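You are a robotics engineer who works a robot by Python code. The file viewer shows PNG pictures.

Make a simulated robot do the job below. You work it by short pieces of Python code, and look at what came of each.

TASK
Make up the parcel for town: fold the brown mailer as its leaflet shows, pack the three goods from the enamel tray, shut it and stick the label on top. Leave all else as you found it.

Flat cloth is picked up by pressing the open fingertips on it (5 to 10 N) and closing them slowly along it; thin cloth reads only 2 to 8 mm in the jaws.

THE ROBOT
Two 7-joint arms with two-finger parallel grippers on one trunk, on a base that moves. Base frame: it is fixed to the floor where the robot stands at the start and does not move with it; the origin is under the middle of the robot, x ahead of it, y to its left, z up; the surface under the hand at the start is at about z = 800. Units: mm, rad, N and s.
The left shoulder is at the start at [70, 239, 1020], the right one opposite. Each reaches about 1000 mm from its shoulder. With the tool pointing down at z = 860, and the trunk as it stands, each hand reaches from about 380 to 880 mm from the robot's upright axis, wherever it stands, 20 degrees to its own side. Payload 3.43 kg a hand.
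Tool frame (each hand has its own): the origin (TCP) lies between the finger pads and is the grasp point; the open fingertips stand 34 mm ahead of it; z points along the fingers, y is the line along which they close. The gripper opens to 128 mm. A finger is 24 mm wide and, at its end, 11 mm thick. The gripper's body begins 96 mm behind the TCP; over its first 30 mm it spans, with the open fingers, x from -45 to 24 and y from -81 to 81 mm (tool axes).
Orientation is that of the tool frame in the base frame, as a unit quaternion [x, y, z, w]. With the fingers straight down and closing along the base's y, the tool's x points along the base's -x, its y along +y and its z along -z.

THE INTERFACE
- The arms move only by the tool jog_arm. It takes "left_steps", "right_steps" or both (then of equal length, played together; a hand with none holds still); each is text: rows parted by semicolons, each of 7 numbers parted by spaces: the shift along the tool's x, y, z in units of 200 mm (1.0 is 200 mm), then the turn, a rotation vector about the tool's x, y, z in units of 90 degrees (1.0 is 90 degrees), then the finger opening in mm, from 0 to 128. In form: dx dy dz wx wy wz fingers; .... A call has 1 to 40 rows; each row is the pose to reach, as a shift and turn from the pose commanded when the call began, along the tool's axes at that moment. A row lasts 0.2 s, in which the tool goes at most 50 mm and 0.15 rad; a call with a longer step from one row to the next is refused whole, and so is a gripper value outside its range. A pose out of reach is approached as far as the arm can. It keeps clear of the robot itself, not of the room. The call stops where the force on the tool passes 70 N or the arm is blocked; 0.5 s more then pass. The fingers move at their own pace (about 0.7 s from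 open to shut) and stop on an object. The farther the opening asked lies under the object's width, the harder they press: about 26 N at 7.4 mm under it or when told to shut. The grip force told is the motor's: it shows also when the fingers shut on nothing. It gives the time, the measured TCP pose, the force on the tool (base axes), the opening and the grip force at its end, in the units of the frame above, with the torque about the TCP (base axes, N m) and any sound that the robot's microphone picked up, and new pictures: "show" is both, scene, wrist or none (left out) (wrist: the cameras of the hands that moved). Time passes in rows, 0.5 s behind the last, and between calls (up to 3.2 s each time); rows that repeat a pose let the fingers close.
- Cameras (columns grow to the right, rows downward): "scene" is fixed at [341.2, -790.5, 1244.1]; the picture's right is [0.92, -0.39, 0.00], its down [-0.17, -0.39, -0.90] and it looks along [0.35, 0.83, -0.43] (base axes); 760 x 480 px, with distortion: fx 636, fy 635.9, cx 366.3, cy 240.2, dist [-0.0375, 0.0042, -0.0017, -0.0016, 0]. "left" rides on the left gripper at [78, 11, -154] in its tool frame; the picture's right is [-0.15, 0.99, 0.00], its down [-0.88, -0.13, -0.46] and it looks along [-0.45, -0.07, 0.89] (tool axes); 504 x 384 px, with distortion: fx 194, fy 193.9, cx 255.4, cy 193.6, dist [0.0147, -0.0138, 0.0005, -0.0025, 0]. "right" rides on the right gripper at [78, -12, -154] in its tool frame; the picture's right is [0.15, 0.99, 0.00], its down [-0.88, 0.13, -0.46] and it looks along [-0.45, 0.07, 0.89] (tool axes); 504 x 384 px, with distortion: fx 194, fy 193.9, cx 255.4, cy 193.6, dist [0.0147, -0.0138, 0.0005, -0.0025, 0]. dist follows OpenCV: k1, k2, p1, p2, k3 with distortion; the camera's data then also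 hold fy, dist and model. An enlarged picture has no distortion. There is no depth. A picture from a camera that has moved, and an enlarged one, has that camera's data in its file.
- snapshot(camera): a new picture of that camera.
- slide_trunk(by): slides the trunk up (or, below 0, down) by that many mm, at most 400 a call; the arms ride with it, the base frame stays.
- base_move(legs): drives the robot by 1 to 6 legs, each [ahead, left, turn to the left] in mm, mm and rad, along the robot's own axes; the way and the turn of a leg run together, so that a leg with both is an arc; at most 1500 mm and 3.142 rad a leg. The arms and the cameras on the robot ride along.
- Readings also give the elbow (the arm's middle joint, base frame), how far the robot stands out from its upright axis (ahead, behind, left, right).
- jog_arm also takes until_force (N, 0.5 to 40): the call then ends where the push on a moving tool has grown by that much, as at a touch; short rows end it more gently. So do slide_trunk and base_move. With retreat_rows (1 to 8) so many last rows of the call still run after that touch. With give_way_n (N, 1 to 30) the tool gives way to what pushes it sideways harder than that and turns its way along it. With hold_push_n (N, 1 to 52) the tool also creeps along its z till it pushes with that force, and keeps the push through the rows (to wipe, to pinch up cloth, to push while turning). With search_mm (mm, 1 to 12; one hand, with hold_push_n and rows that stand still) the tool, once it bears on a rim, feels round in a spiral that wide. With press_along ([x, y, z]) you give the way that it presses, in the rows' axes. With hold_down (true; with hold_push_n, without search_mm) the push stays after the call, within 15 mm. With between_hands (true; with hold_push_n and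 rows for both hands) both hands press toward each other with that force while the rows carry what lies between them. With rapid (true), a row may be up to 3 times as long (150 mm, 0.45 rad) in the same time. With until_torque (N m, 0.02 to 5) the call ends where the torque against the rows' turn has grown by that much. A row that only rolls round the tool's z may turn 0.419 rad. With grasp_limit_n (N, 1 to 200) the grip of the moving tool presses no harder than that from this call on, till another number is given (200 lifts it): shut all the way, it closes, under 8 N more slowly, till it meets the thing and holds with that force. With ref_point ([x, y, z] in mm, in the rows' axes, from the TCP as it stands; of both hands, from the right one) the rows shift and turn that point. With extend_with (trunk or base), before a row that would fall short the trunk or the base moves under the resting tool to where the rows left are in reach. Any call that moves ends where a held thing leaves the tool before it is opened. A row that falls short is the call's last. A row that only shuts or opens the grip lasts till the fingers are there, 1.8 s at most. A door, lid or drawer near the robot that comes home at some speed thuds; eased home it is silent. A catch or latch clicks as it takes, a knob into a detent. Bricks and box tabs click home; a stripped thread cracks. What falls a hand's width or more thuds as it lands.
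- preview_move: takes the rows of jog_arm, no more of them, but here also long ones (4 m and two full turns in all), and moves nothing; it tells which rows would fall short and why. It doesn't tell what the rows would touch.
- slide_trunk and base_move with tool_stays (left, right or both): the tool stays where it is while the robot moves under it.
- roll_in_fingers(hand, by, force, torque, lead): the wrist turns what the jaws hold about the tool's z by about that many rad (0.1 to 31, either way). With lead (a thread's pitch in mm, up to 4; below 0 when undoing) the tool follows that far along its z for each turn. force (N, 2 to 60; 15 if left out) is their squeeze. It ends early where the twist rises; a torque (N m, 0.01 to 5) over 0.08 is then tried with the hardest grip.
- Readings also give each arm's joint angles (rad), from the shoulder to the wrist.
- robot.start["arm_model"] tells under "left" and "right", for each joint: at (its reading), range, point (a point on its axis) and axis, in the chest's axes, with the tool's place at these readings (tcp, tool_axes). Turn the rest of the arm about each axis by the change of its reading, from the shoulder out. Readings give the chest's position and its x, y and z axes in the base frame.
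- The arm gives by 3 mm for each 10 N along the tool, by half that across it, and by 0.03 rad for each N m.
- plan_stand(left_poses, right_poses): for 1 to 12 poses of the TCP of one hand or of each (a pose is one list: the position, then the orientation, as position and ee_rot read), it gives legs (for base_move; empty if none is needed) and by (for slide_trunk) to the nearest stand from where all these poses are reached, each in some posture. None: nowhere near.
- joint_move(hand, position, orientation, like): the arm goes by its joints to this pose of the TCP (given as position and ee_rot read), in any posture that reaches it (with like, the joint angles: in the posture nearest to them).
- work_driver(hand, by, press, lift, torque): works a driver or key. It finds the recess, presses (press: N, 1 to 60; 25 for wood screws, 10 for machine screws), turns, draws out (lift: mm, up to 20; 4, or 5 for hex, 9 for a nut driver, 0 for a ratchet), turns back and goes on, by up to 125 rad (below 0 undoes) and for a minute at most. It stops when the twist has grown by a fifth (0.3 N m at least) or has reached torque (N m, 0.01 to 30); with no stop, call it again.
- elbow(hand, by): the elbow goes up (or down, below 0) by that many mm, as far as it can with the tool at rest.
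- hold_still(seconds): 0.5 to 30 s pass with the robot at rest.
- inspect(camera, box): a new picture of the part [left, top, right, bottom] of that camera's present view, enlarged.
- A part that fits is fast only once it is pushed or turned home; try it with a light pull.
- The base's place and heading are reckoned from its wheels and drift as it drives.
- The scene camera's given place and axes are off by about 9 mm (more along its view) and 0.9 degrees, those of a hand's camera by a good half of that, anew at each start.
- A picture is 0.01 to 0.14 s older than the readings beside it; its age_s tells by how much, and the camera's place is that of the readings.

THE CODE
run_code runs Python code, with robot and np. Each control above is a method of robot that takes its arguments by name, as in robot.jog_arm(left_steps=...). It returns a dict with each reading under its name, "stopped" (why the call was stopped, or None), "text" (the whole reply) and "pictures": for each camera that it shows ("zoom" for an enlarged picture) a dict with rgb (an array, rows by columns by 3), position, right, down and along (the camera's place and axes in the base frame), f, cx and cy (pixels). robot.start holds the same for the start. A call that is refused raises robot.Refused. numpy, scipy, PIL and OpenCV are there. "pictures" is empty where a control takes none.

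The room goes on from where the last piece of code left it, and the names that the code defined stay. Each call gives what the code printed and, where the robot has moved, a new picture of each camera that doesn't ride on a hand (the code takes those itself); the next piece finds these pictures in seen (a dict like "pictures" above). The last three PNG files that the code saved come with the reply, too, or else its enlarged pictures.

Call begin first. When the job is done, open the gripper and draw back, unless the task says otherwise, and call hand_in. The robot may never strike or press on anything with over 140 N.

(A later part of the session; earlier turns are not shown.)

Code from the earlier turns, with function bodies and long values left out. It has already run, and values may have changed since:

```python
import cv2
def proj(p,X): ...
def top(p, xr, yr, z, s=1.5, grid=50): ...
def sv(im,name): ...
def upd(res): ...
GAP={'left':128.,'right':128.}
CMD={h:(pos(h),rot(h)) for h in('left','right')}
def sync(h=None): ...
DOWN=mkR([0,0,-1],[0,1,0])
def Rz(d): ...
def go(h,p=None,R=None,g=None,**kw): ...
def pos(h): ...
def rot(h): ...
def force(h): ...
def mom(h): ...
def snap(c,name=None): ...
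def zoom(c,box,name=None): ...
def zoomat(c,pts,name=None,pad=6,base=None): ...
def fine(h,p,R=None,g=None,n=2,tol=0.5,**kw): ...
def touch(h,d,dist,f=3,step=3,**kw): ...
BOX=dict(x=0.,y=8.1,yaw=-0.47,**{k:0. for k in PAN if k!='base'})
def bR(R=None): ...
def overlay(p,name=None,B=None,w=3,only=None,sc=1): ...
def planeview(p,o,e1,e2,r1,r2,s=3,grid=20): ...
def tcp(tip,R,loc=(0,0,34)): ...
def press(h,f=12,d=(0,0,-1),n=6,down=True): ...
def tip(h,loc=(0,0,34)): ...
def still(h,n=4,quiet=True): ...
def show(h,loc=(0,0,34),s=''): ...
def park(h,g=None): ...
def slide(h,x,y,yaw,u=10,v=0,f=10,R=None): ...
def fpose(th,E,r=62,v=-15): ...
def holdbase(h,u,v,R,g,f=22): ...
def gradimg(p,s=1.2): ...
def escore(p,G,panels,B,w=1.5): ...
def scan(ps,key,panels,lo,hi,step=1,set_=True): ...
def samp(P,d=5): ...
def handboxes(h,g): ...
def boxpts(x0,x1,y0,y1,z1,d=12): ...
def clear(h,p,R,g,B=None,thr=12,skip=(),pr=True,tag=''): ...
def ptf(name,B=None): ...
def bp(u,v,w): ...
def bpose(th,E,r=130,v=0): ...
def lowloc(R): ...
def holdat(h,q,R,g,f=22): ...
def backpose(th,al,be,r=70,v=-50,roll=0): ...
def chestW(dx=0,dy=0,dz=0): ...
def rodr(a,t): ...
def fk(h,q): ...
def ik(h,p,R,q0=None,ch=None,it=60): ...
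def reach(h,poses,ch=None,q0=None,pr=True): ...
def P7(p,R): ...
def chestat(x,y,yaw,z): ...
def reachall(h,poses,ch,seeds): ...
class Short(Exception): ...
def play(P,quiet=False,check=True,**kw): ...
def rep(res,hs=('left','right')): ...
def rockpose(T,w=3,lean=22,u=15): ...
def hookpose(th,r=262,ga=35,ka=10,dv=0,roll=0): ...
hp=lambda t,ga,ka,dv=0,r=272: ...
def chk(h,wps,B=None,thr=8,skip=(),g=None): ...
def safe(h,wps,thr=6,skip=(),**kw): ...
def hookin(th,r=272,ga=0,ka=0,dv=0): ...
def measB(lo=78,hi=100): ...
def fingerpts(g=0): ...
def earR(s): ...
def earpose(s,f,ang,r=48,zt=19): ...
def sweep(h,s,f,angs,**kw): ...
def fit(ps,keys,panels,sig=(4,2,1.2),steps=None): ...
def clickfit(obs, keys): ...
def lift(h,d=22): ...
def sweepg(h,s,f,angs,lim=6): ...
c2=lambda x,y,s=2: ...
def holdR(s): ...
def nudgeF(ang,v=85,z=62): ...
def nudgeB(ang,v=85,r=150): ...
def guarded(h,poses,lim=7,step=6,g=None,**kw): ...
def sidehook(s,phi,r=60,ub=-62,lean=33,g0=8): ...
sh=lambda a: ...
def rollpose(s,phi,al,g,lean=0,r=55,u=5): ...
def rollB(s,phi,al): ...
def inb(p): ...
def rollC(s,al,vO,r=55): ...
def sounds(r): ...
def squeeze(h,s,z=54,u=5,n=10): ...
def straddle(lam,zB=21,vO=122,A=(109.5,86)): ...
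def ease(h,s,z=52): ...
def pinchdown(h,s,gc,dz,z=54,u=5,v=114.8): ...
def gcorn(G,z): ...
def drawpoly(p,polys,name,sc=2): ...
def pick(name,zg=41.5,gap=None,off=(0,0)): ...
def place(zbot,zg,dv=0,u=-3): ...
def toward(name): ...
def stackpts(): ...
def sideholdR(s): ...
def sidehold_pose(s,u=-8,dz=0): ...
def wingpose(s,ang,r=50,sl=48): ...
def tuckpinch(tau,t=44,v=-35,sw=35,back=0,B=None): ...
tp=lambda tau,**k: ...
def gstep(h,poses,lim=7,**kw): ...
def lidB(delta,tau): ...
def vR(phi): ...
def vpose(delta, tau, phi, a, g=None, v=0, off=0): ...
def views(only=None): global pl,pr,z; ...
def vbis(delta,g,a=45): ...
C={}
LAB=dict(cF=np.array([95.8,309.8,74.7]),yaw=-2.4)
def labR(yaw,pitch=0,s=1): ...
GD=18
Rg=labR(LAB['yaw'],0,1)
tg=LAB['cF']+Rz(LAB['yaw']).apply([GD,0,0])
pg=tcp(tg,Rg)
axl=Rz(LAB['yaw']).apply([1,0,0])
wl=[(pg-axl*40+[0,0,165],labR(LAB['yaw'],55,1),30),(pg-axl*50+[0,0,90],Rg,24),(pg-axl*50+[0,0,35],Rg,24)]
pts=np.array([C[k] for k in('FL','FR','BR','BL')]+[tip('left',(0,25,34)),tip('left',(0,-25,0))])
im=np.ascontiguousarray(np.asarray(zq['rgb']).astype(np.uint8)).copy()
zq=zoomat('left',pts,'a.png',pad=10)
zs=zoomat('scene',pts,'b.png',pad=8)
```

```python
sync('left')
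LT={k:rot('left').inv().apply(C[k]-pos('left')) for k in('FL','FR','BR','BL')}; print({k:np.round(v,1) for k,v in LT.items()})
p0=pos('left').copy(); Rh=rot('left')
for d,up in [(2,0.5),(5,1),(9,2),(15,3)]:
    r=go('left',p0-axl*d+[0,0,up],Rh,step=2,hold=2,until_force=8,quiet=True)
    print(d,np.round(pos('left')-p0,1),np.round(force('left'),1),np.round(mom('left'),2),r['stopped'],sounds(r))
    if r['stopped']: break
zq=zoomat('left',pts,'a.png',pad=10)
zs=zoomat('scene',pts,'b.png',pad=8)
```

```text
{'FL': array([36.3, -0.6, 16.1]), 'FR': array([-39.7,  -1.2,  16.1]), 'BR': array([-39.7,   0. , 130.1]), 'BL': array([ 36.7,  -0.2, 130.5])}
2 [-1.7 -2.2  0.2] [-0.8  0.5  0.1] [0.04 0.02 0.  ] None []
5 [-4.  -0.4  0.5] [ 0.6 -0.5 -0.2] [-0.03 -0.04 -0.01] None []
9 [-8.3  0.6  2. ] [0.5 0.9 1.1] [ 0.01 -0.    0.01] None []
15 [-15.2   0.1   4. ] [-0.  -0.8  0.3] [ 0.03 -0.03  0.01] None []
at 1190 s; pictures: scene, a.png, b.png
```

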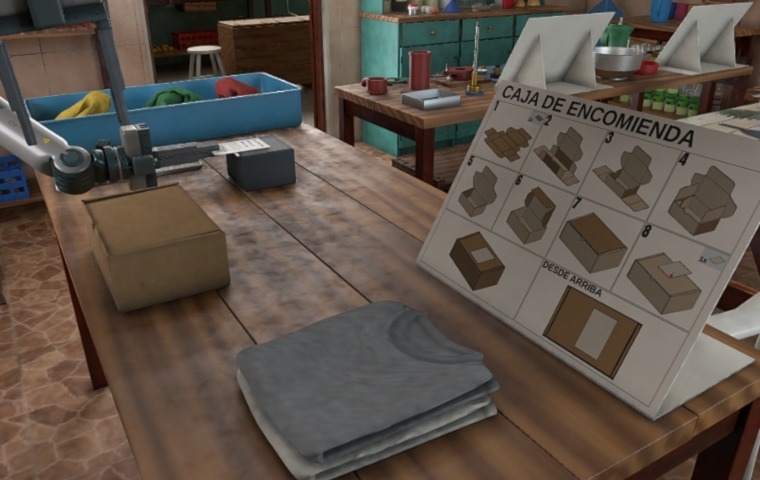

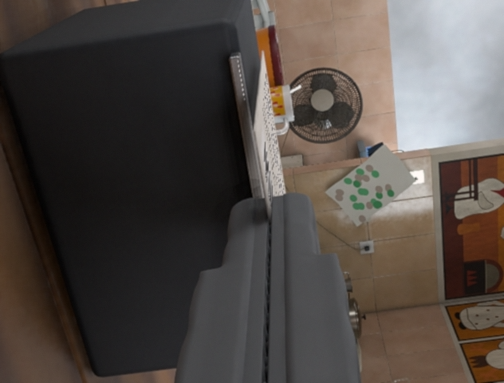

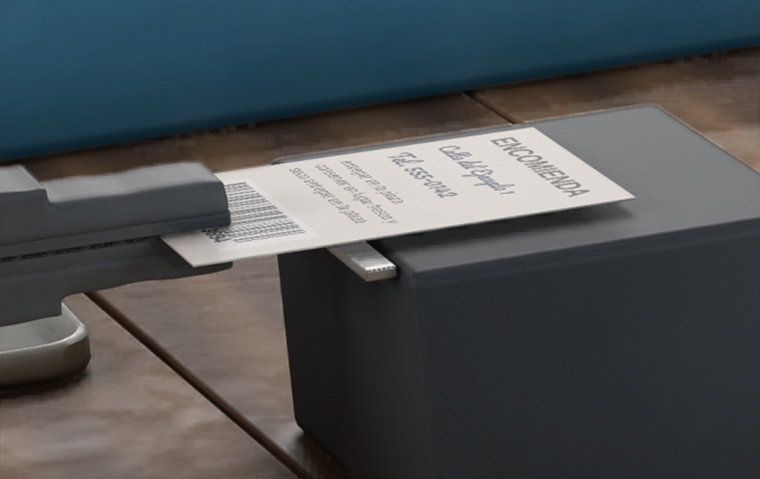

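```python
sync()
go('left',pos('left')-axl*40+[0,0,75],Rh,step=20,quiet=True)
safe('right',[(np.array([-30,-5,230.]),bR(),0)],thr=8,grasp_limit_n=20)
still('right',3)
rep(dict(text=''))
BOX['lid']=lidB(-1.5,90)['lid']
zr=zoomat('right',np.array([bp(u,v,86) for u in(-85,85) for v in(-128,128)]))
z=zoomat('scene',np.array([bp(u,v,w) for u in(-90,90) for v in(-125,125) for w in (0,100)]))
overlay(zr,'a.png',only=['lid','tL','tR','F'],w=0,sc=2)
overlay(z,'b.png',only=['lid','tL','tR','F','sR'],w=0)
sv(top(zr,(-205,-15),(-115,155),85,s=3.5,grid=20),'c.png')
```

```text
chk right 16 {}
L p=[ 23.9 313.  153.1] F=[-0.3  0.3 -0.6] M=[ 0.03 -0.01  0.  ] gap=0.1 gf=23.2 R p=[-29.4  -1.2 233.4] F=[ 0.4 -0.7 -0.3] M=[-0.02  0.02  0.02] gap=0.0 gf=20.1  |
at 1197 s; pictures: scene, a.png, b.png, c.png
```

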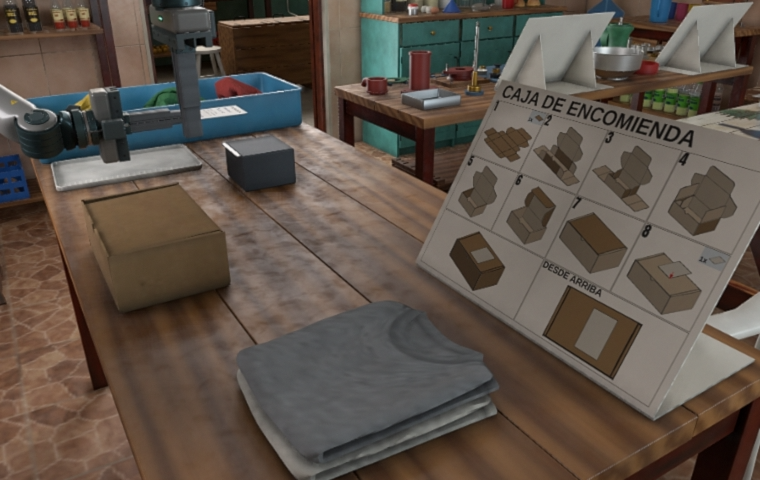

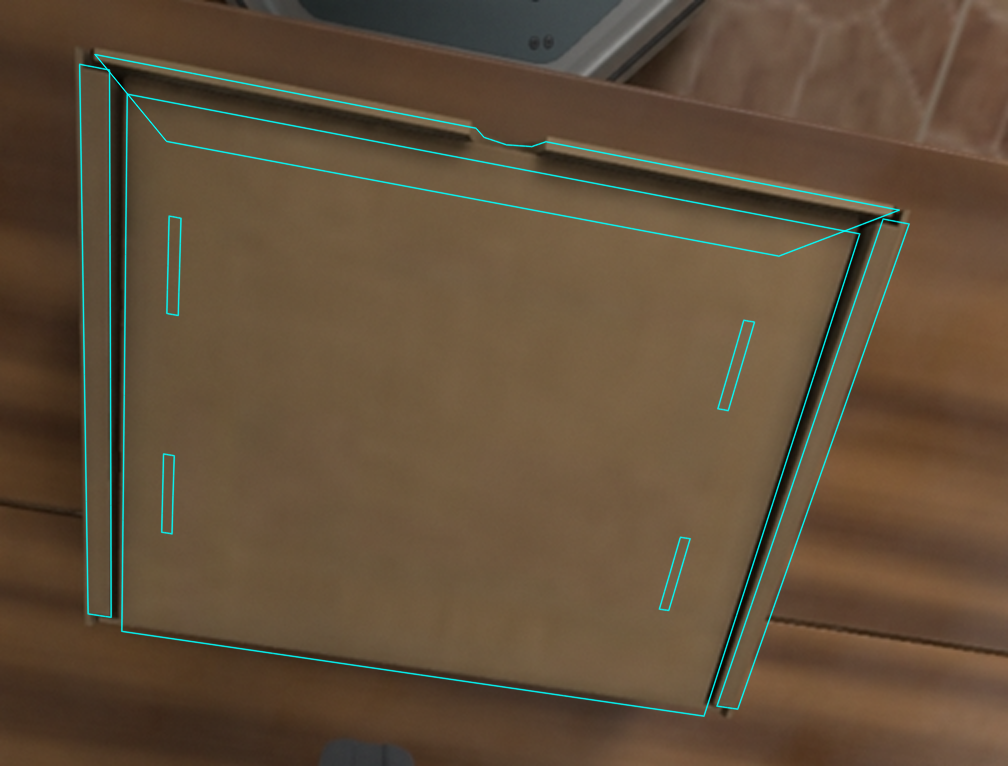

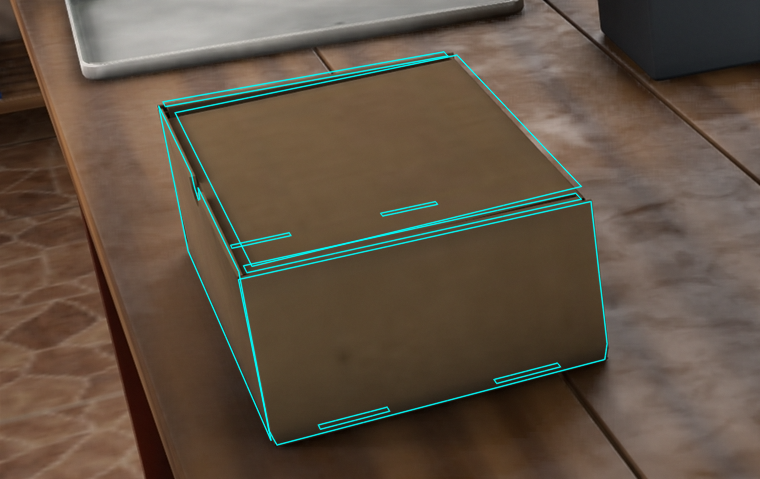

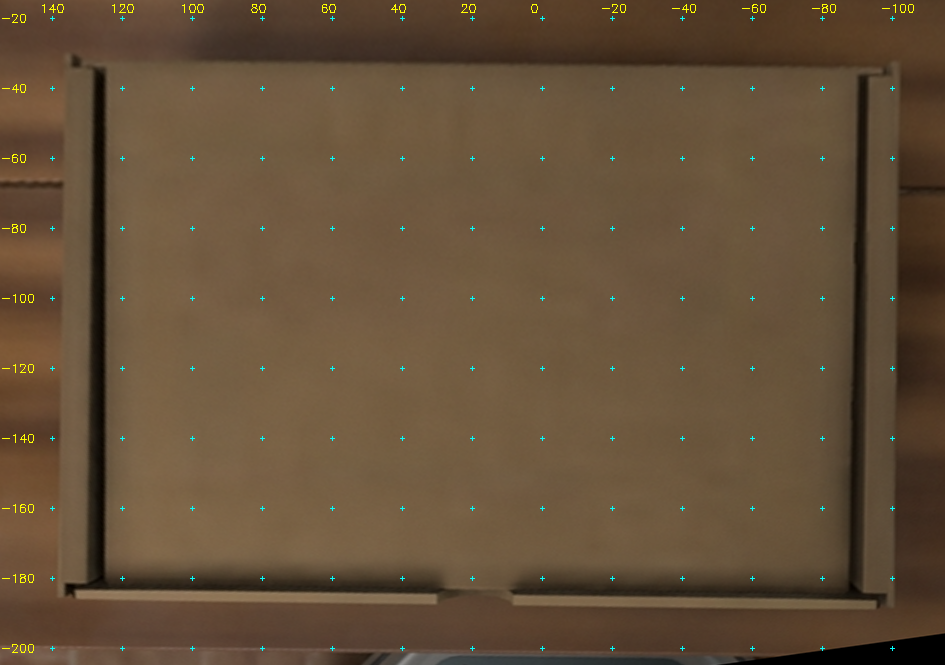

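```python
BOX.update(y=18.2,B=90,lid=91.7,yaw=-0.65)
farloc=(LT['BR']+LT['BL'])/2
Rp=labR(BOX['yaw'],7.5,1)
def lpose(dz,R=None,du=0,dv=0): 
    R=R or Rp
    return tcp(bp(57.4+du,-19.5+dv,85.8+dz),R,farloc),R
print(np.round(lpose(0)[0],1)); clear('left',*lpose(0),0,None,12)
sync('left')
wl=[(np.array([-170,270,160.]),Rp,0),lpose(45)+(0,),lpose(15)+(0,)]
safe('left',wl,thr=6,step=30)
fine('left',*lpose(15))
rep(dict(text=''))
def labview(zz):
    global zr,z
    zr=zoomat('right',np.array([bp(u,v,86) for u in(-85,85) for v in(-128,128)]))
    z=zoomat('scene',np.array([bp(u,v,w) for u in(-100,90) for v in(-125,125) for w in (50,130)]))
    for p_,nm in((zr,'a.png'),(z,'b.png')):
        im=np.ascontiguousarray(np.asarray(p_['rgb']).astype(np.uint8)).copy()
        for k in LT: cv2.drawMarker(im,tuple(np.round(proj(p_,tip('left',LT[k]))[0]).astype(int)),(255,0,0),cv2.MARKER_CROSS,7,1)
        X=np.array([bp(u,v,83.7+u*0.028) for u,v in[(-56.6,18.5),(57.4,18.5),(57.4,-57.5),(-56.6,-57.5)]])
        cv2.polylines(im,[np.round(proj(p_,X)).astype(np.int32)],True,(0,255,255),1,cv2.LINE_AA)
        sv(im,nm)
labview(0)
```

```text
[-181.5    1.   102.9]
 {'tip-/F': 5.2, 'fing-/F': 5.3, 'tip-/lid': 4.0, 'fing-/lid': 9.7, 'tip-/tuck': 9.2, 'fing-/tuck': 9.7}
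chk left 26 {}
L p=[-181.     0.9  117.3] F=[ 0.2 -0.1 -0.5] M=[0.   0.01 0.04] gap=0.1 gf=23.4 R p=[-30.7  -2.5 232.2] F=[-0.3 -0.4  0.4] M=[-0.01  0.   -0.03] gap=0.0 gf=19.9  |
at 1203 s; pictures: scene, a.png, b.png
```

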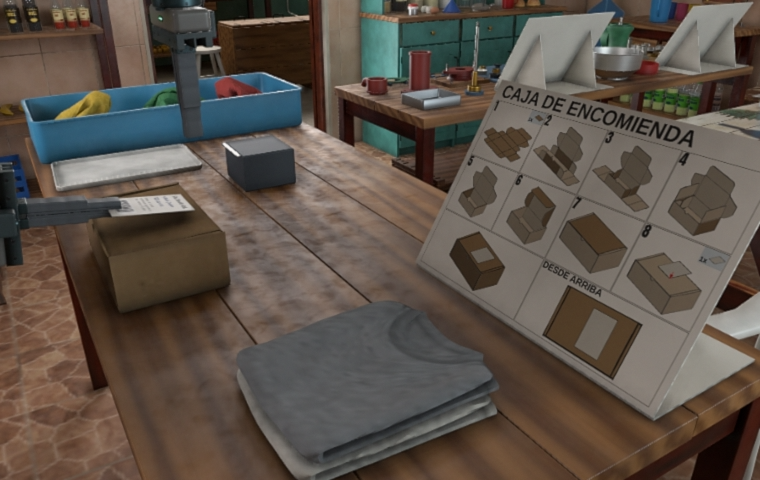

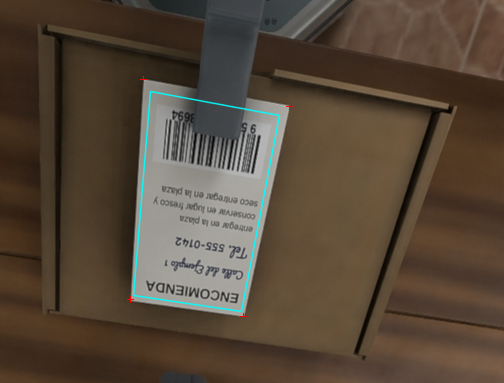

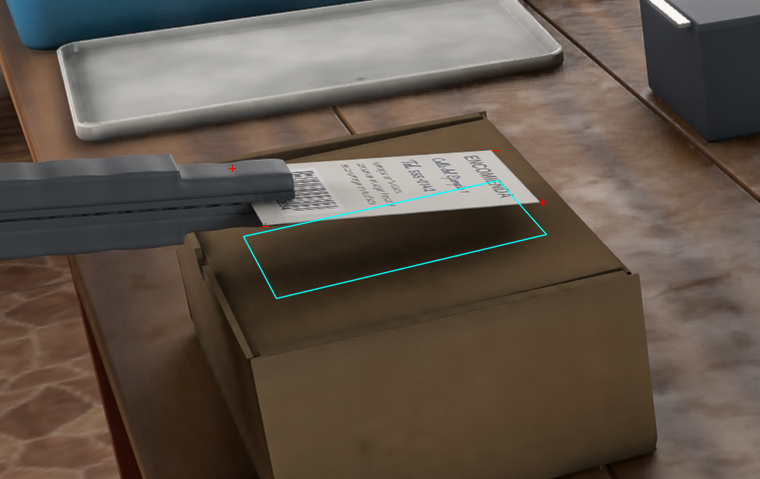

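```python
Rp=labR(BOX['yaw'],6.8,1)
clear('left',*lpose(0.5),0,None,12)
fine('left',*lpose(5))
r=go('left',*lpose(0.7),step=2,hold=2,until_force=3)
sync('left')
fl=tip('left',(LT['FL']+LT['FR'])/2); print('near edge',np.round(inb(fl),1),'far',np.round(inb(tip('left',farloc)),1))
uf=inb(fl)[0]; vf=inb(tip('left'))[1]
ps_=tcp(bp(uf-12-2.0,vf,91),bR())
sync('right')
go('right',ps_+[0,0,70],bR(),44,hold=3,quiet=True)
fine('right',ps_+[0,0,35],bR(),44)
rep(dict(text=''))
labview(0)
pl=zoomat('left',np.array([bp(u,v,w) for u in(-90,70) for v in(-60,40) for w in (80,150)]),'c.png')
```

```text
{'tip-/F': 4.1, 'fing-/F': 5.1, 'tip-/lid': 3.3, 'fing-/lid': 9.1, 'tip-/tuck': 8.1, 'fing-/tuck': 9.1}
L p=[-180.5    0.5  102.4] F=[ 0.6 -0.2  0.5] M=[-0.01  0.   -0.02] gap=0.1 gf=22.8 
near edge [-54.9 -20.2  99.6] far [ 58.6 -19.7  87.2]
L p=[-180.7    0.2  102.2] F=[ 0.4  1.1 -0.4] M=[-0.04 -0.01 -0.01] gap=0.1 gf=23.6 R p=[-178.8   -0.4  158.7] F=[0.4 0.8 0.1] M=[-0.01 -0.02  0.02] gap=44.5 gf=0.1  |
at 1210 s; pictures: scene, a.png, b.png, c.png
```

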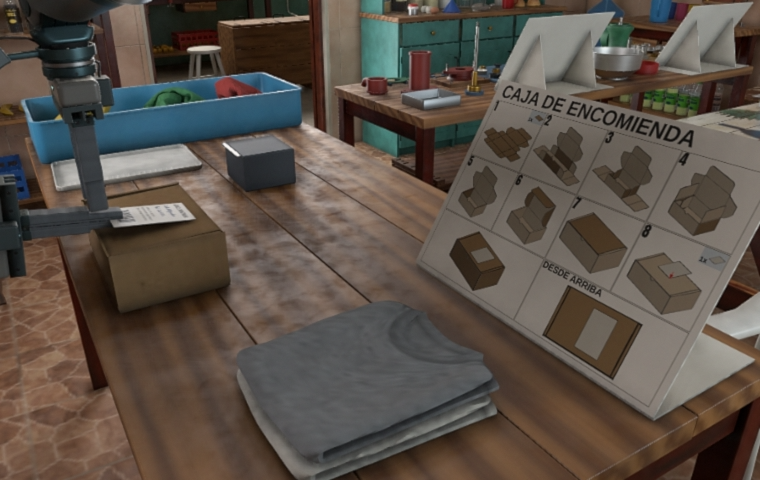

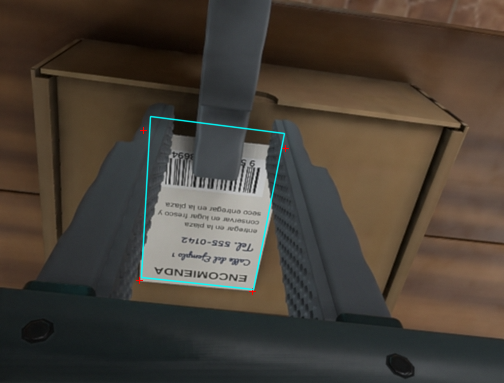

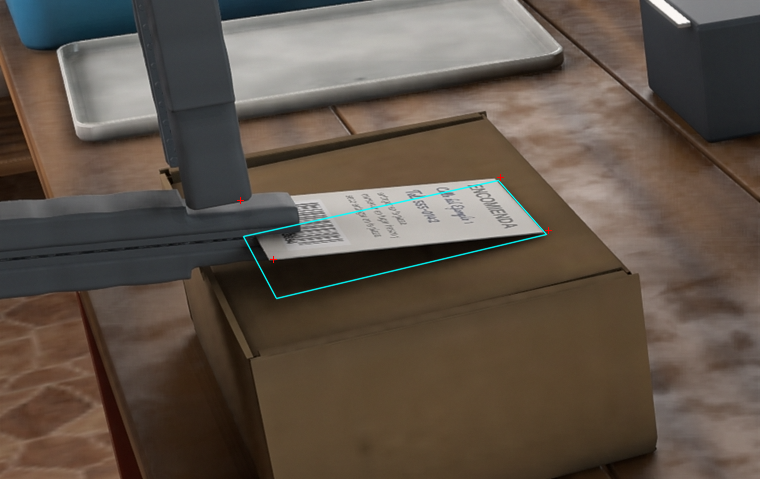

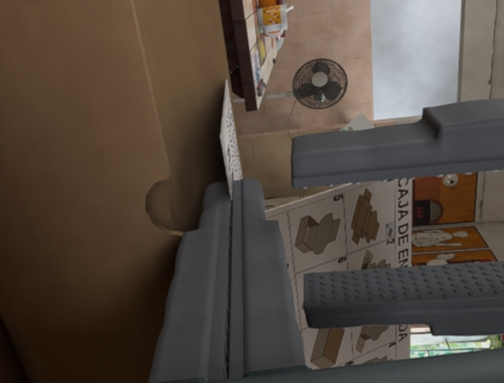

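```python
ps2=ps_+Rz(BOX['yaw']).apply([-0.8,0,0])
fine('right',ps2+[0,0,14],bR(),44)
bx=np.array([bp(u,v,w) for u in(-95,-20) for v in(-60,20) for w in (80,120)])
zoomat('scene',bx,'a.png')
r=go('right',ps2,bR(),44,step=3,hold=2,until_force=3)
zoomat('scene',bx,'b.png')
zoomat('right',np.array([bp(u,v,90) for u in(-85,65) for v in(-70,30)]),'c.png')
print(np.round(inb(tip('right',(-12,0,34))),1),np.round(inb(tip('left',(LT['FL']+LT['FR'])/2)),1))
```

```text
R p=[-180.4    0.6  124.5] F=[-0.6 -0.1 -0.2] M=[-0.03  0.   -0.01] gap=44.5 gf=0.0 
[-58.6 -18.5  90.5] [-55.1 -20.4  99.5]
at 1213 s; pictures: scene, a.png, b.png, c.png
```

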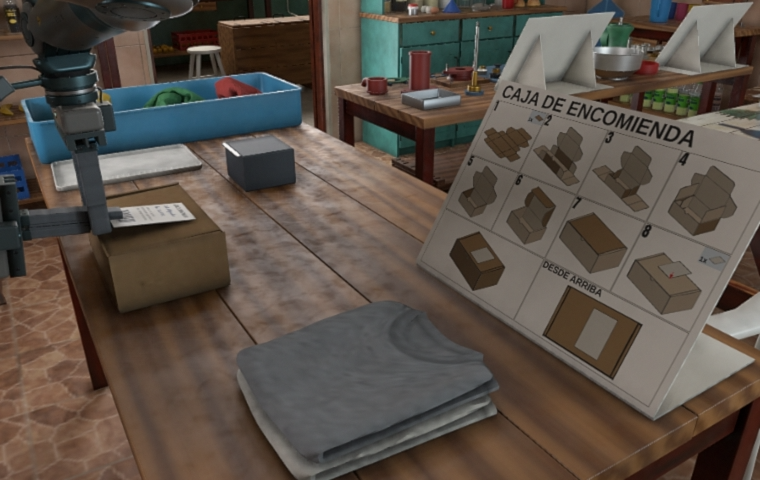

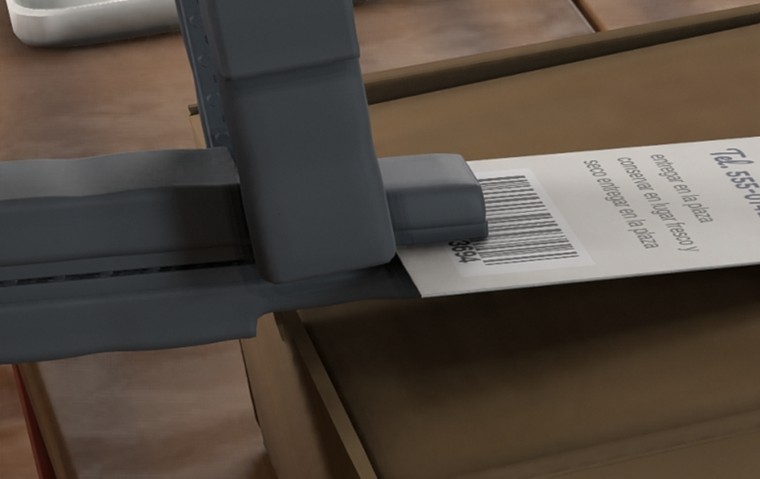

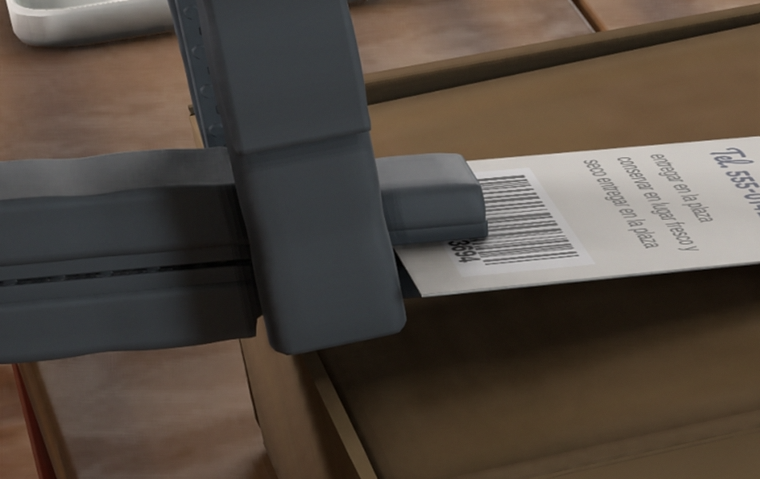

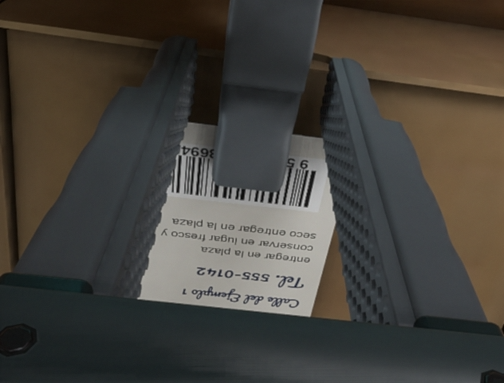

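```python
sync()
go('right',pos('right')+[1.2,0,0],bR(),44,quiet=True)
p0=pos('left').copy(); zt=Rp.apply([0,0,1])
try:
    r=go('left',p0+[0,0,2],Rp,6,hold=4,until_force=4)
except Short as e: print(e)
zoomat('scene',bx,'a.png')
sync('left')
for d in (6,12,18,24,34):
    r=go('left',p0+[0,0,2]-zt*d,Rp,6,step=2.5,hold=1,until_force=4,quiet=True)
    print(d,np.round(force('left'),1),np.round(force('right'),1),r['stopped'],sounds(r))
    if r['stopped'] and 'held' not in r['stopped']: break
zoomat('scene',np.array([bp(u,v,w) for u in(-100,90) for v in(-125,125) for w in (50,130)]),'b.png')
zoomat('right',np.array([bp(u,v,90) for u in(-85,65) for v in(-70,30)]),'c.png');
```

```text
L p=[-180.8    0.8  102.6] F=[0.  0.9 0.5] M=[-0.01  0.01  0.02] gap=5.9 gf=0.0  | stopped in row 2 (left hand): the force on the tool changed by as much as was asked; the commanded pose now lies on the row's line, as far along as the tool got
6 [-0.8  0.  -0.1] [-0.2 -0.1 -0.1] None []
12 [-0.5  0.1  0. ] [ 0.1  0.3 -0.1] None []
18 [-0.2 -1.1 -0.2] [ 0.3 -0.2 -0.5] None []
24 [-0.3  0.3 -0.2] [ 0.1 -0.2 -0.2] None []
34 [-0.1  0.6  0.4] [ 0.1 -0.2  0.3] None []
at 1221 s; pictures: scene, a.png, b.png, c.png
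```

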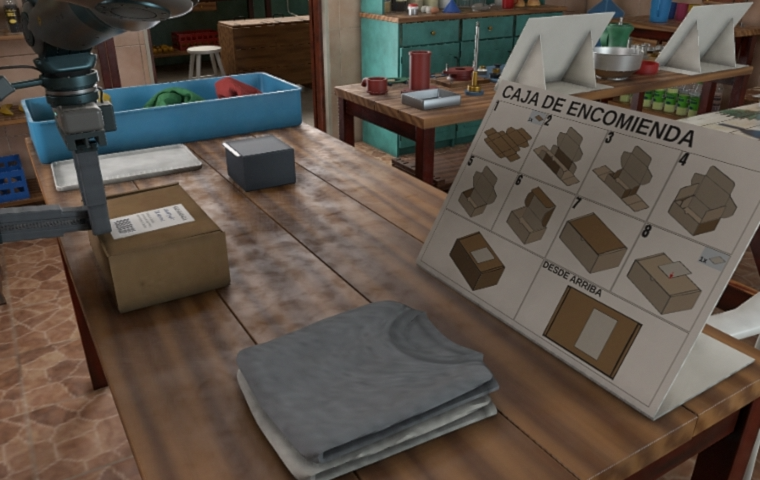

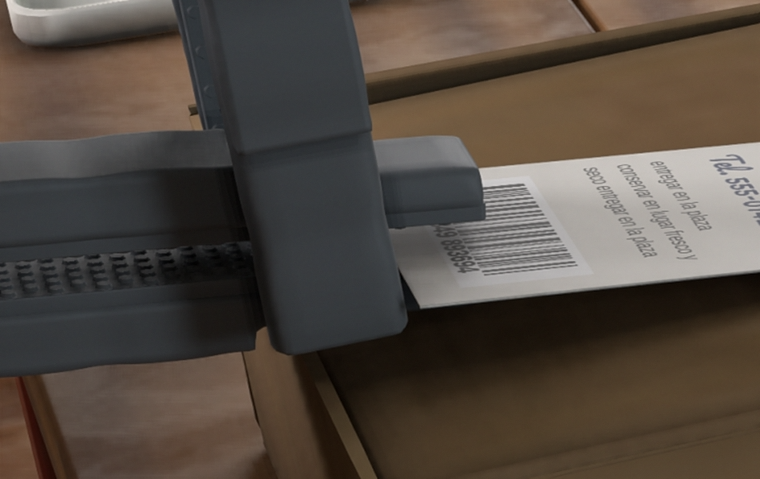

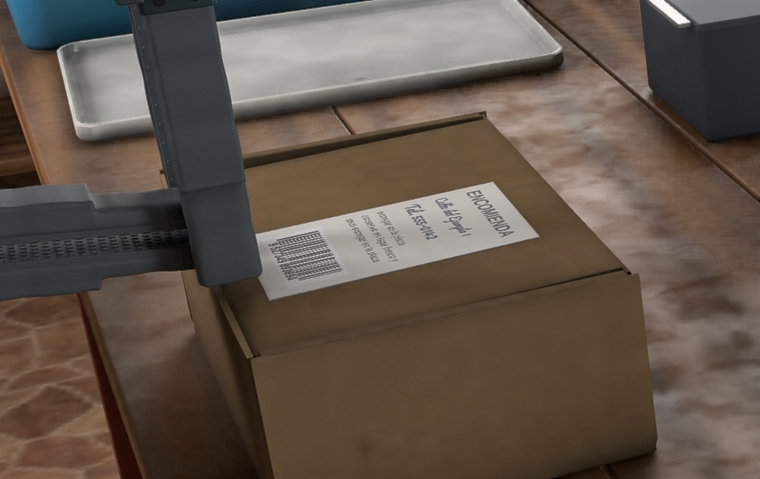

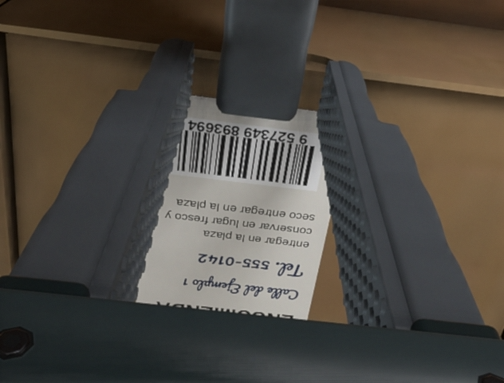

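```python
sync()
go('right',pos('right')+[0,0,70],bR(),44,step=20,quiet=True)
go('left',pos('left')+[0,0,40],Rp,6,step=20,quiet=True)
safe('left',[(np.array([-190,200,190.]),labR(0,30,1),30),(np.array([-120,290,260.]),labR(0,70,1),30)],thr=8)
safe('right',[(np.array([-30,-5,230.]),bR(),0)],thr=8,grasp_limit_n=20)
still('right',3)
zr=zoomat('right',np.array([bp(u,v,86) for u in(-85,85) for v in(-128,128)]))
def boxtop(p,name):
    im=planeview(p,bp(0,0,83.7),-Rz(BOX['yaw']).apply([0,1,0]),Rz(BOX['yaw']).apply([1,0,0.028]),(-130,130),(-90,90),s=3.5,grid=20); sv(im,name); return im
im0=boxtop(zr,'a.png')
def labfit(im):
    g=cv2.cvtColor(im,cv2.COLOR_RGB2HSV); m=((g[...,1]<60)&(g[...,2]>110)).astype(np.uint8)
    m=cv2.morphologyEx(m,cv2.MORPH_CLOSE,np.ones((15,15))); m=cv2.morphologyEx(m,cv2.MORPH_OPEN,np.ones((9,9)))
    c=max(cv2.findContours(m,cv2.RETR_EXTERNAL,cv2.CHAIN_APPROX_NONE)[0],key=cv2.contourArea)
    (cx,cy),(w,h),a=cv2.minAreaRect(c); print('label centre u %.1f v %.1f size %.1f x %.1f angle %.1f'%(90-cy/3.5,-(cx/3.5-130),w/3.5,h/3.5,a))
labfit(im0)
rep(dict(text=''))
```

```text
chk left 18 {}
Traceback (most recent call last):
  File "code141", line 4, in <module>
    safe('left',[(np.array([-190,200,190.]),labR(0,30,1),30),(np.array([-120,290,260.]),labR(0,70,1),30)],thr=8)
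    ~~~~^^^^^^^^^^^^^^^^^^^^^^^^^^^^^^^^^^^^^^^^^^^^^^^^^^^^^^^^^^^^^^^^^^^^^^^^^^^^^^^^^^^^^^^^^^^^^^^^^^^^^^^^
  File "code50", line 12, in safe
    return path(h,wps,**kw)
  File "code5", line 71, in path
    return play(P,**kw)
  File "code40", line 9, in play
    if 'every row is in reach' not in t: raise Short(t)
                                         ^^^^^^^^^^^^^^
Short: left hand would fall short: row 4, 5, 6, 7, 8, 9, 10, 11, 12, 13 (row 4: joint 4 at its end (1 is at the shoulder); short by 9.0 mm and 0.017 rad; another posture of the arm reaches the last pose; with extend_with the robot looks for a place from which the rows are in reach)
at 1223 s; pictures: scene
```

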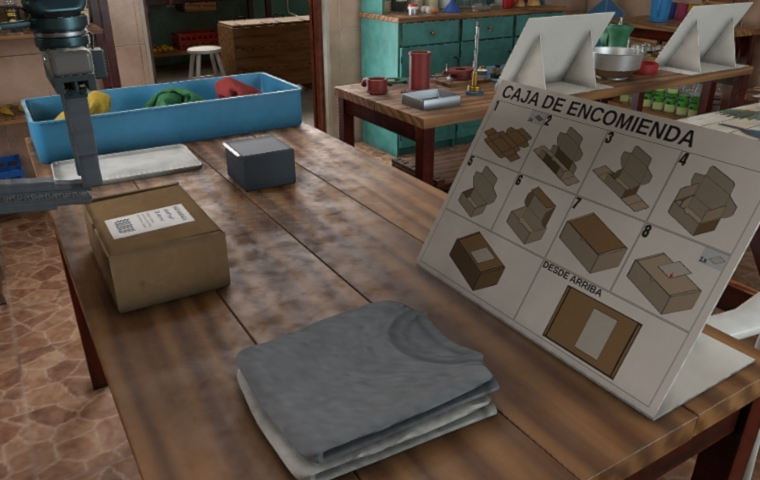

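```python
sync()
go('right',pos('right')+[0,0,40],bR(),44,quiet=True)
safe('right',[(np.array([-30,-5,230.]),bR(),0)],thr=8,grasp_limit_n=20)
safe('left',[(np.array([-200,170,135.]),Rp,6),(np.array([-90,280,150.]),labR(0,25,1),30),(np.array([-90,290,220.]),labR(0,70,1),30)],thr=8)
still('right',3)
zr=zoomat('right',np.array([bp(u,v,86) for u in(-85,85) for v in(-128,128)]))
def boxtop(p,name):
    im=planeview(p,bp(0,0,83.7),-Rz(BOX['yaw']).apply([0,1,0]),Rz(BOX['yaw']).apply([1,0,0.028]),(-130,130),(-90,90),s=3.5,grid=0); sv(im,name); return im
im0=boxtop(zr,'a.png')
def labfit(im):
    g=cv2.cvtColor(im,cv2.COLOR_RGB2HSV); m=((g[...,1]<60)&(g[...,2]>110)).astype(np.uint8)
    m=cv2.morphologyEx(m,cv2.MORPH_CLOSE,np.ones((15,15))); m=cv2.morphologyEx(m,cv2.MORPH_OPEN,np.ones((9,9)))
    c=max(cv2.findContours(m,cv2.RETR_EXTERNAL,cv2.CHAIN_APPROX_NONE)[0],key=cv2.contourArea)
    (cx,cy),(w,h),a=cv2.minAreaRect(c); print('label centre u %.1f v %.1f size %.1f x %.1f angle %.1f'%(90-cy/3.5,-(cx/3.5-130),w/3.5,h/3.5,a))
labfit(im0)
rep(dict(text=''))
```

```text
chk right 8 {}
chk left 25 {}
label centre u -0.8 v -18.2 size 76.7 x 114.7 angle 0.2
L p=[-90.9 291.9 219.5] F=[-0.2  0.2 -0.3] M=[-0.   -0.01  0.  ] gap=29.8 gf=0.1 R p=[-29.7  -4.4 229. ] F=[-0.  -0.3  0.8] M=[0.03 0.01 0.02] gap=0.0 gf=16.9  |
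at 1230 s; pictures: scene, a.png
```

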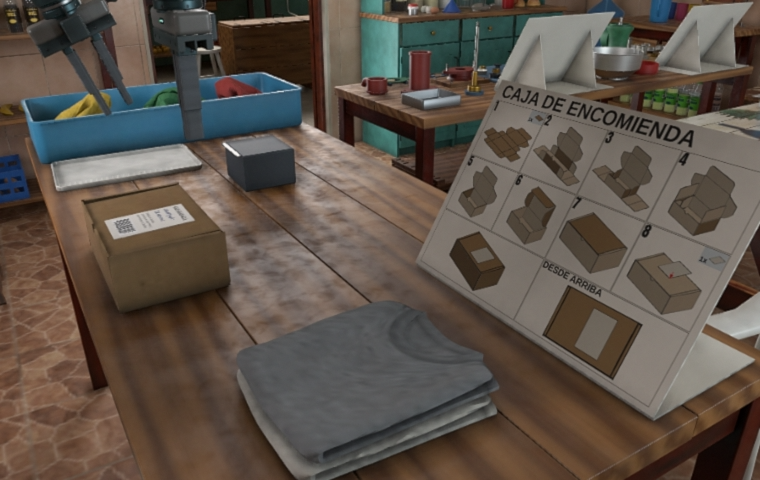

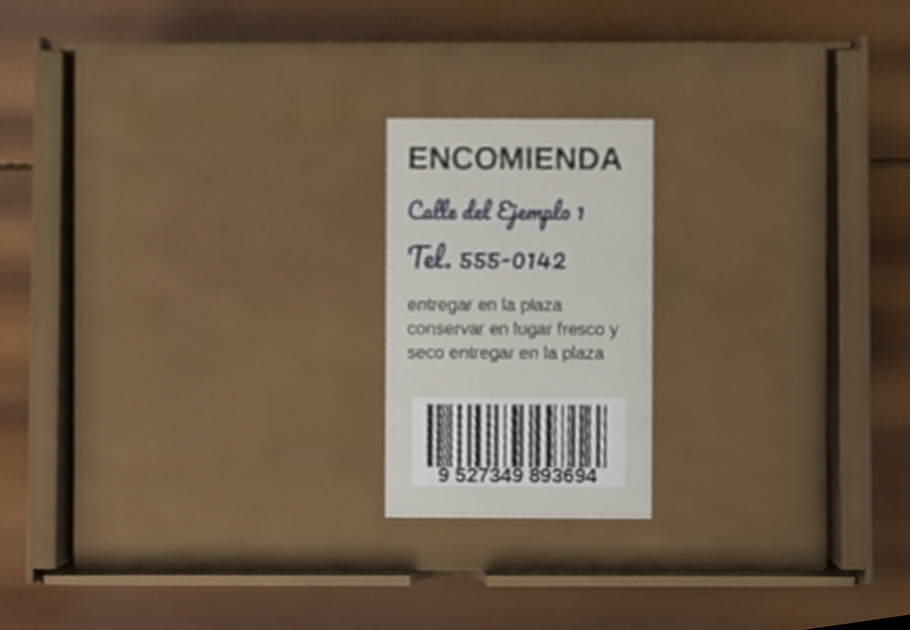

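```python
def presslab(u,v,g=0,f=8,n=8):
    zs=84.3+0.028*(u+12)
    sync('right')
    go('right',tcp(bp(u,v,zs+14),bR()),bR(),g,quiet=True,step=25,hold=2)
    fine('right',tcp(bp(u,v,zs+5),bR()),bR(),g,n=1)
    r=touch('right',[0,0,-1],9,2.5,1.5,quiet=True)
    z1=tip('right')[2]; f1=force('right')[2]
    if not r['stopped']: print('no touch by',round(z1,1)); 
    else:
        r2=press('right',f,n=n,down=False) if False else play({'right':[(CMD['right'][0],CMD['right'][1],GAP['right'])]*n},hold_push_n=f,quiet=True)
        print((u,v),'touch z',round(z1,1),'F',round(f1,1),'-> z',round(tip('right')[2],1),'F',np.round(force('right'),1),sounds(r),sounds(r2),r2['stopped'])
    lift('right',16)
presslab(38,-18.2,0,8)
presslab(0,-18.2,0,8)
z=zoomat('scene',np.array([bp(u,v,w) for u in(-90,90) for v in(-125,125) for w in (0,110)]),'a.png')
```

```text
(38, -18.2) touch z 85.5 F 0.2 -> z 85.0 F [-0.2  0.9  9. ] [] [] None
(0, -18.2) touch z 85.2 F -0.5 -> z 85.0 F [-0.4  0.5  7.5] [] [] None
at 1245 s; pictures: scene, a.png
```

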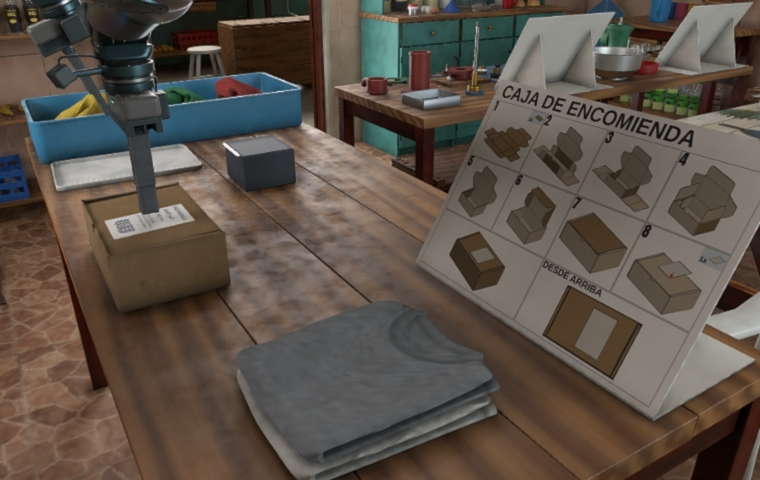

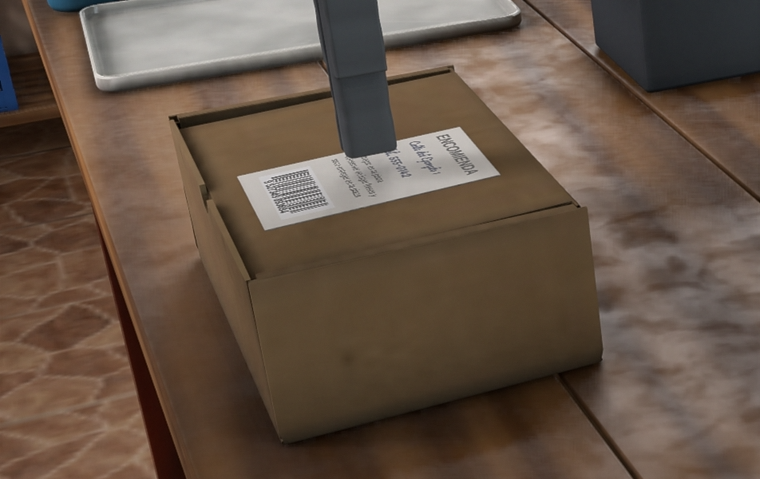

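```python
presslab(0,-18.2,0,14,10)
presslab(-40,-18.2,0,11)
for u,v in [(-43,6),(-14,6),(14,6),(42,6),(42,-43),(14,-43),(-14,-43),(-43,-43)]:
    presslab(u,v,0,11,7)
sync('right')
go('right',np.array([-30,-5,230.]),bR(),0,quiet=True,hold=3)
zr=zoomat('right',np.array([bp(u,v,86) for u in(-85,85) for v in(-128,128)]))
im1=boxtop(zr,'a.png'); labfit(im1)
z=zoomat('scene',np.array([bp(u,v,w) for u in(-90,90) for v in(-125,125) for w in (0,110)]),'b.png')
```

```text
(0, -18.2) touch z 82.7 F 0.3 -> z 83.7 F [-2.7 -0.9 13.2] [] [] None
(-40, -18.2) touch z 84.4 F -0.4 -> z 82.2 F [-2.  -2.3 11. ] [] [] None
(-43, 6) touch z 83.2 F 0.5 -> z 82.2 F [-0.6 -1.2 10.7] [] [] None
(-14, 6) touch z 84.0 F 0.4 -> z 82.9 F [-3.1 -1.3 11.6] [] [] None
(14, 6) touch z 84.3 F 0.5 -> z 84.3 F [-1.6 -4.6 11.4] [] [] None
(42, 6) touch z 86.0 F 0.2 -> z 85.4 F [-2.4 -2.3 10.8] [] [] None
(42, -43) touch z 86.5 F 0.7 -> z 86.0 F [-2.5 -1.  11. ] [] [] None
(14, -43) touch z 85.5 F 0.0 -> z 85.0 F [-2.2 -0.2 11.1] [] [] None
(-14, -43) touch z 83.9 F 1.1 -> z 83.5 F [ 0.  -1.7 11.3] [] [] None
(-43, -43) touch z 82.9 F 0.0 -> z 82.4 F [-0.5 -1.2  9.7] [] [] None
label centre u -1.9 v -19.1 size 76.6 x 114.6 angle 0.0
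at 1314 s; pictures: scene, a.png, b.png
```

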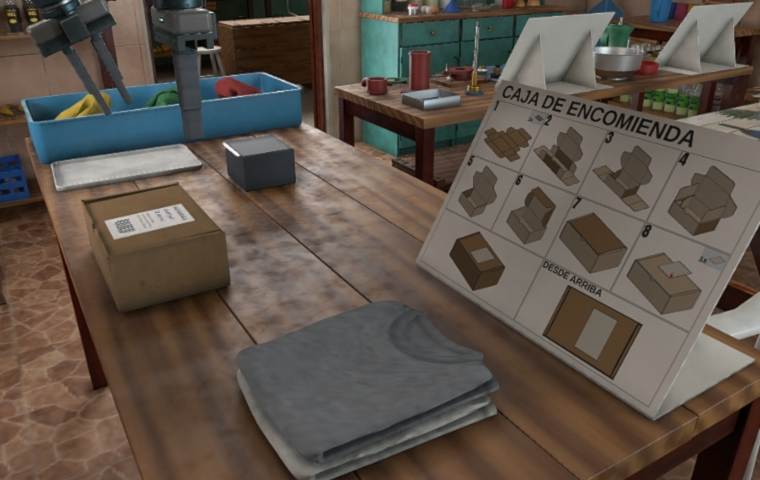

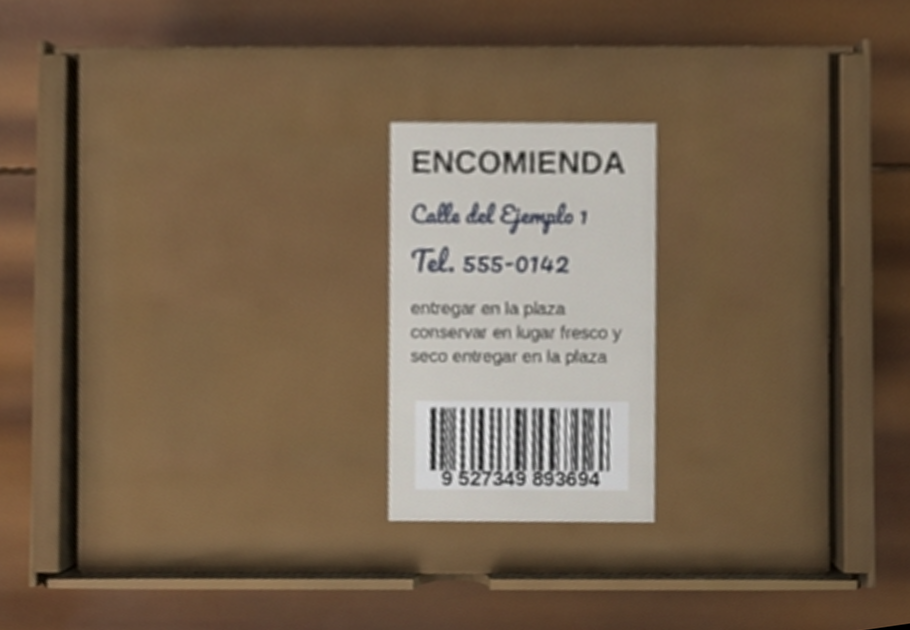

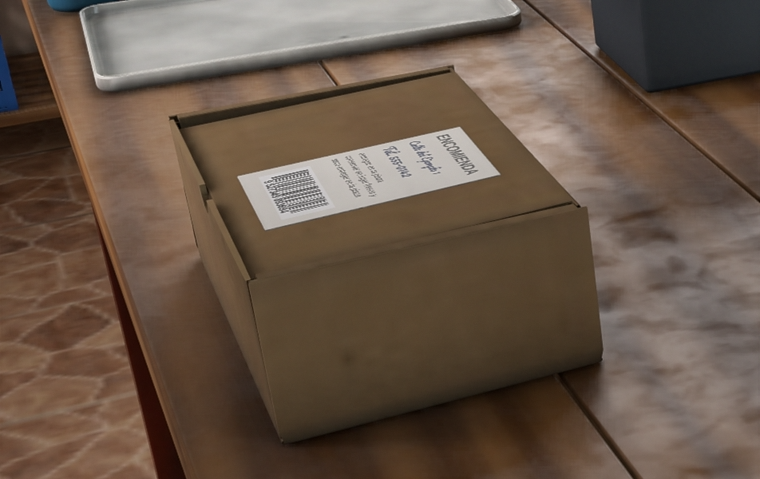

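```python
boxz=[100,195,200,245]
zA=zoom('scene',boxz)
Rv=vR(-62); gT=110
A=bp(-38,-19,83.0)
def padpose(dz,dv=0): return tcp(A+Rz(BOX['yaw']).apply([0,dv,dz]),Rv,(0,gT/2,34)),Rv,gT
clear('right',*padpose(0),None,10)
sync('right')
safe('right',[(np.array([-120,-5,230.]),vR(-80),gT),padpose(60),padpose(12)],thr=5)
fine('right',*padpose(5))
r=touch('right',[0,0,-1],9,2,1.2,quiet=True); print(r['stopped'],np.round(tip('right',(0,gT/2,34)),1))
a=[float(v) for v in CMD['right'][1].inv().apply([0,0,-1.])]
p0,R0=CMD['right']
r=play({'right':[(p0,R0,gT)]*5},hold_push_n=3,press_along=a,quiet=True); print('pressed',np.round(force('right'),1),np.round(tip('right',(0,gT/2,34)),1))
p0,R0=CMD['right']
r=play({'right':[(p0+[0,k*1.0,0],R0,gT) for k in (1,2,3,4,5,5,5,5)]},hold_push_n=3,press_along=a,quiet=True); print('dragged',np.round(force('right'),1),np.round(tip('right',(0,gT/2,34)),1))
lift('right',20)
sync('right'); go('right',pos('right')+[0,0,110],quiet=True,hold=3)
zB=zoom('scene',boxz)
a_=np.asarray(zA['rgb']).astype(np.uint8); b_=np.asarray(zB['rgb']).astype(np.uint8)
ga=cv2.cvtColor(a_,cv2.COLOR_RGB2GRAY); gb=cv2.cvtColor(b_,cv2.COLOR_RGB2GRAY)
sv(np.dstack([ga,gb,gb]),'a.png')
```

```text
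{'tip+/lid': -0.2}
chk right 26 {}
stopped in row 7 (right hand): the force on the tool changed by as much as was asked; the commanded pose now lies on the row's line, as far along as the tool got [-148.     0.3   82.6]
pressed [ 0.2 -1.1  3.4] [-148.4   -0.3   82.8]
dragged [-0.9 -1.2  2.1] [-148.9    4.1   83.1]
at 1328 s; pictures: scene, a.png
```

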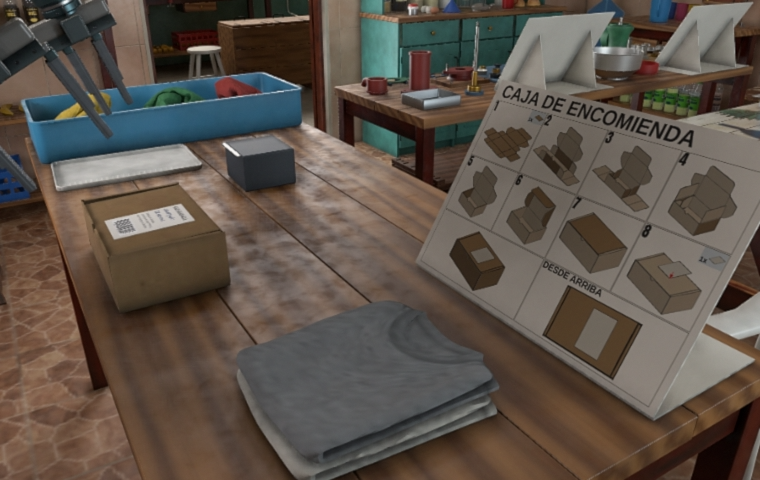

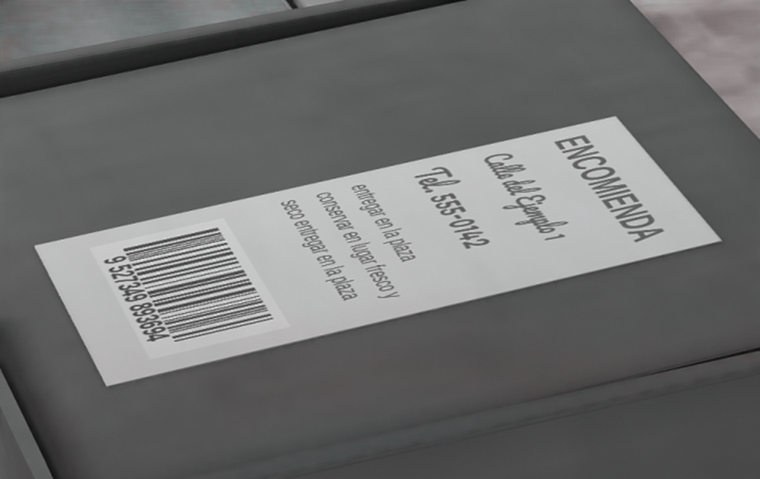

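```python
sync()
safe('right',[(np.array([-150,-200,260.]),DOWN,90)],thr=10,grasp_limit_n=200)
safe('left',[(np.array([-120,290,260.]),DOWN,90)],thr=10,grasp_limit_n=200)
r=upd(robot.hold_still(seconds=10)); print(sounds(r))
rep(dict(text=''))
s1=snap('scene'); s0=np.asarray(robot.start['pictures']['scene']['rgb']).astype(np.uint8)
sv(np.concatenate([s0,np.asarray(s1['rgb']).astype(np.uint8)],0),'a.png')
pts=np.array([bp(u,v,w) for u in(-90,90) for v in(-130,130) for w in (0,95)])
zl_=zoomat('left',pts); zr_=zoomat('right',pts)
sv(np.concatenate([np.asarray(zl_['rgb']).astype(np.uint8),np.asarray(zr_['rgb']).astype(np.uint8)],1),'b.png')
z=zoomat('scene',pts,'c.png')
```

```text
chk right 17 {}
chk left 16 {}
[]
L p=[-122.   289.2  260.5] F=[ 0.2  0.5 -0.2] M=[0.   0.02 0.03] gap=90.1 gf=0.2 R p=[-149.1 -200.8  259.1] F=[-0.1 -0.3 -0.3] M=[-0.02 -0.05  0.03] gap=89.6 gf=0.2  |
at 1345 s; pictures: scene, a.png, b.png, c.png
```

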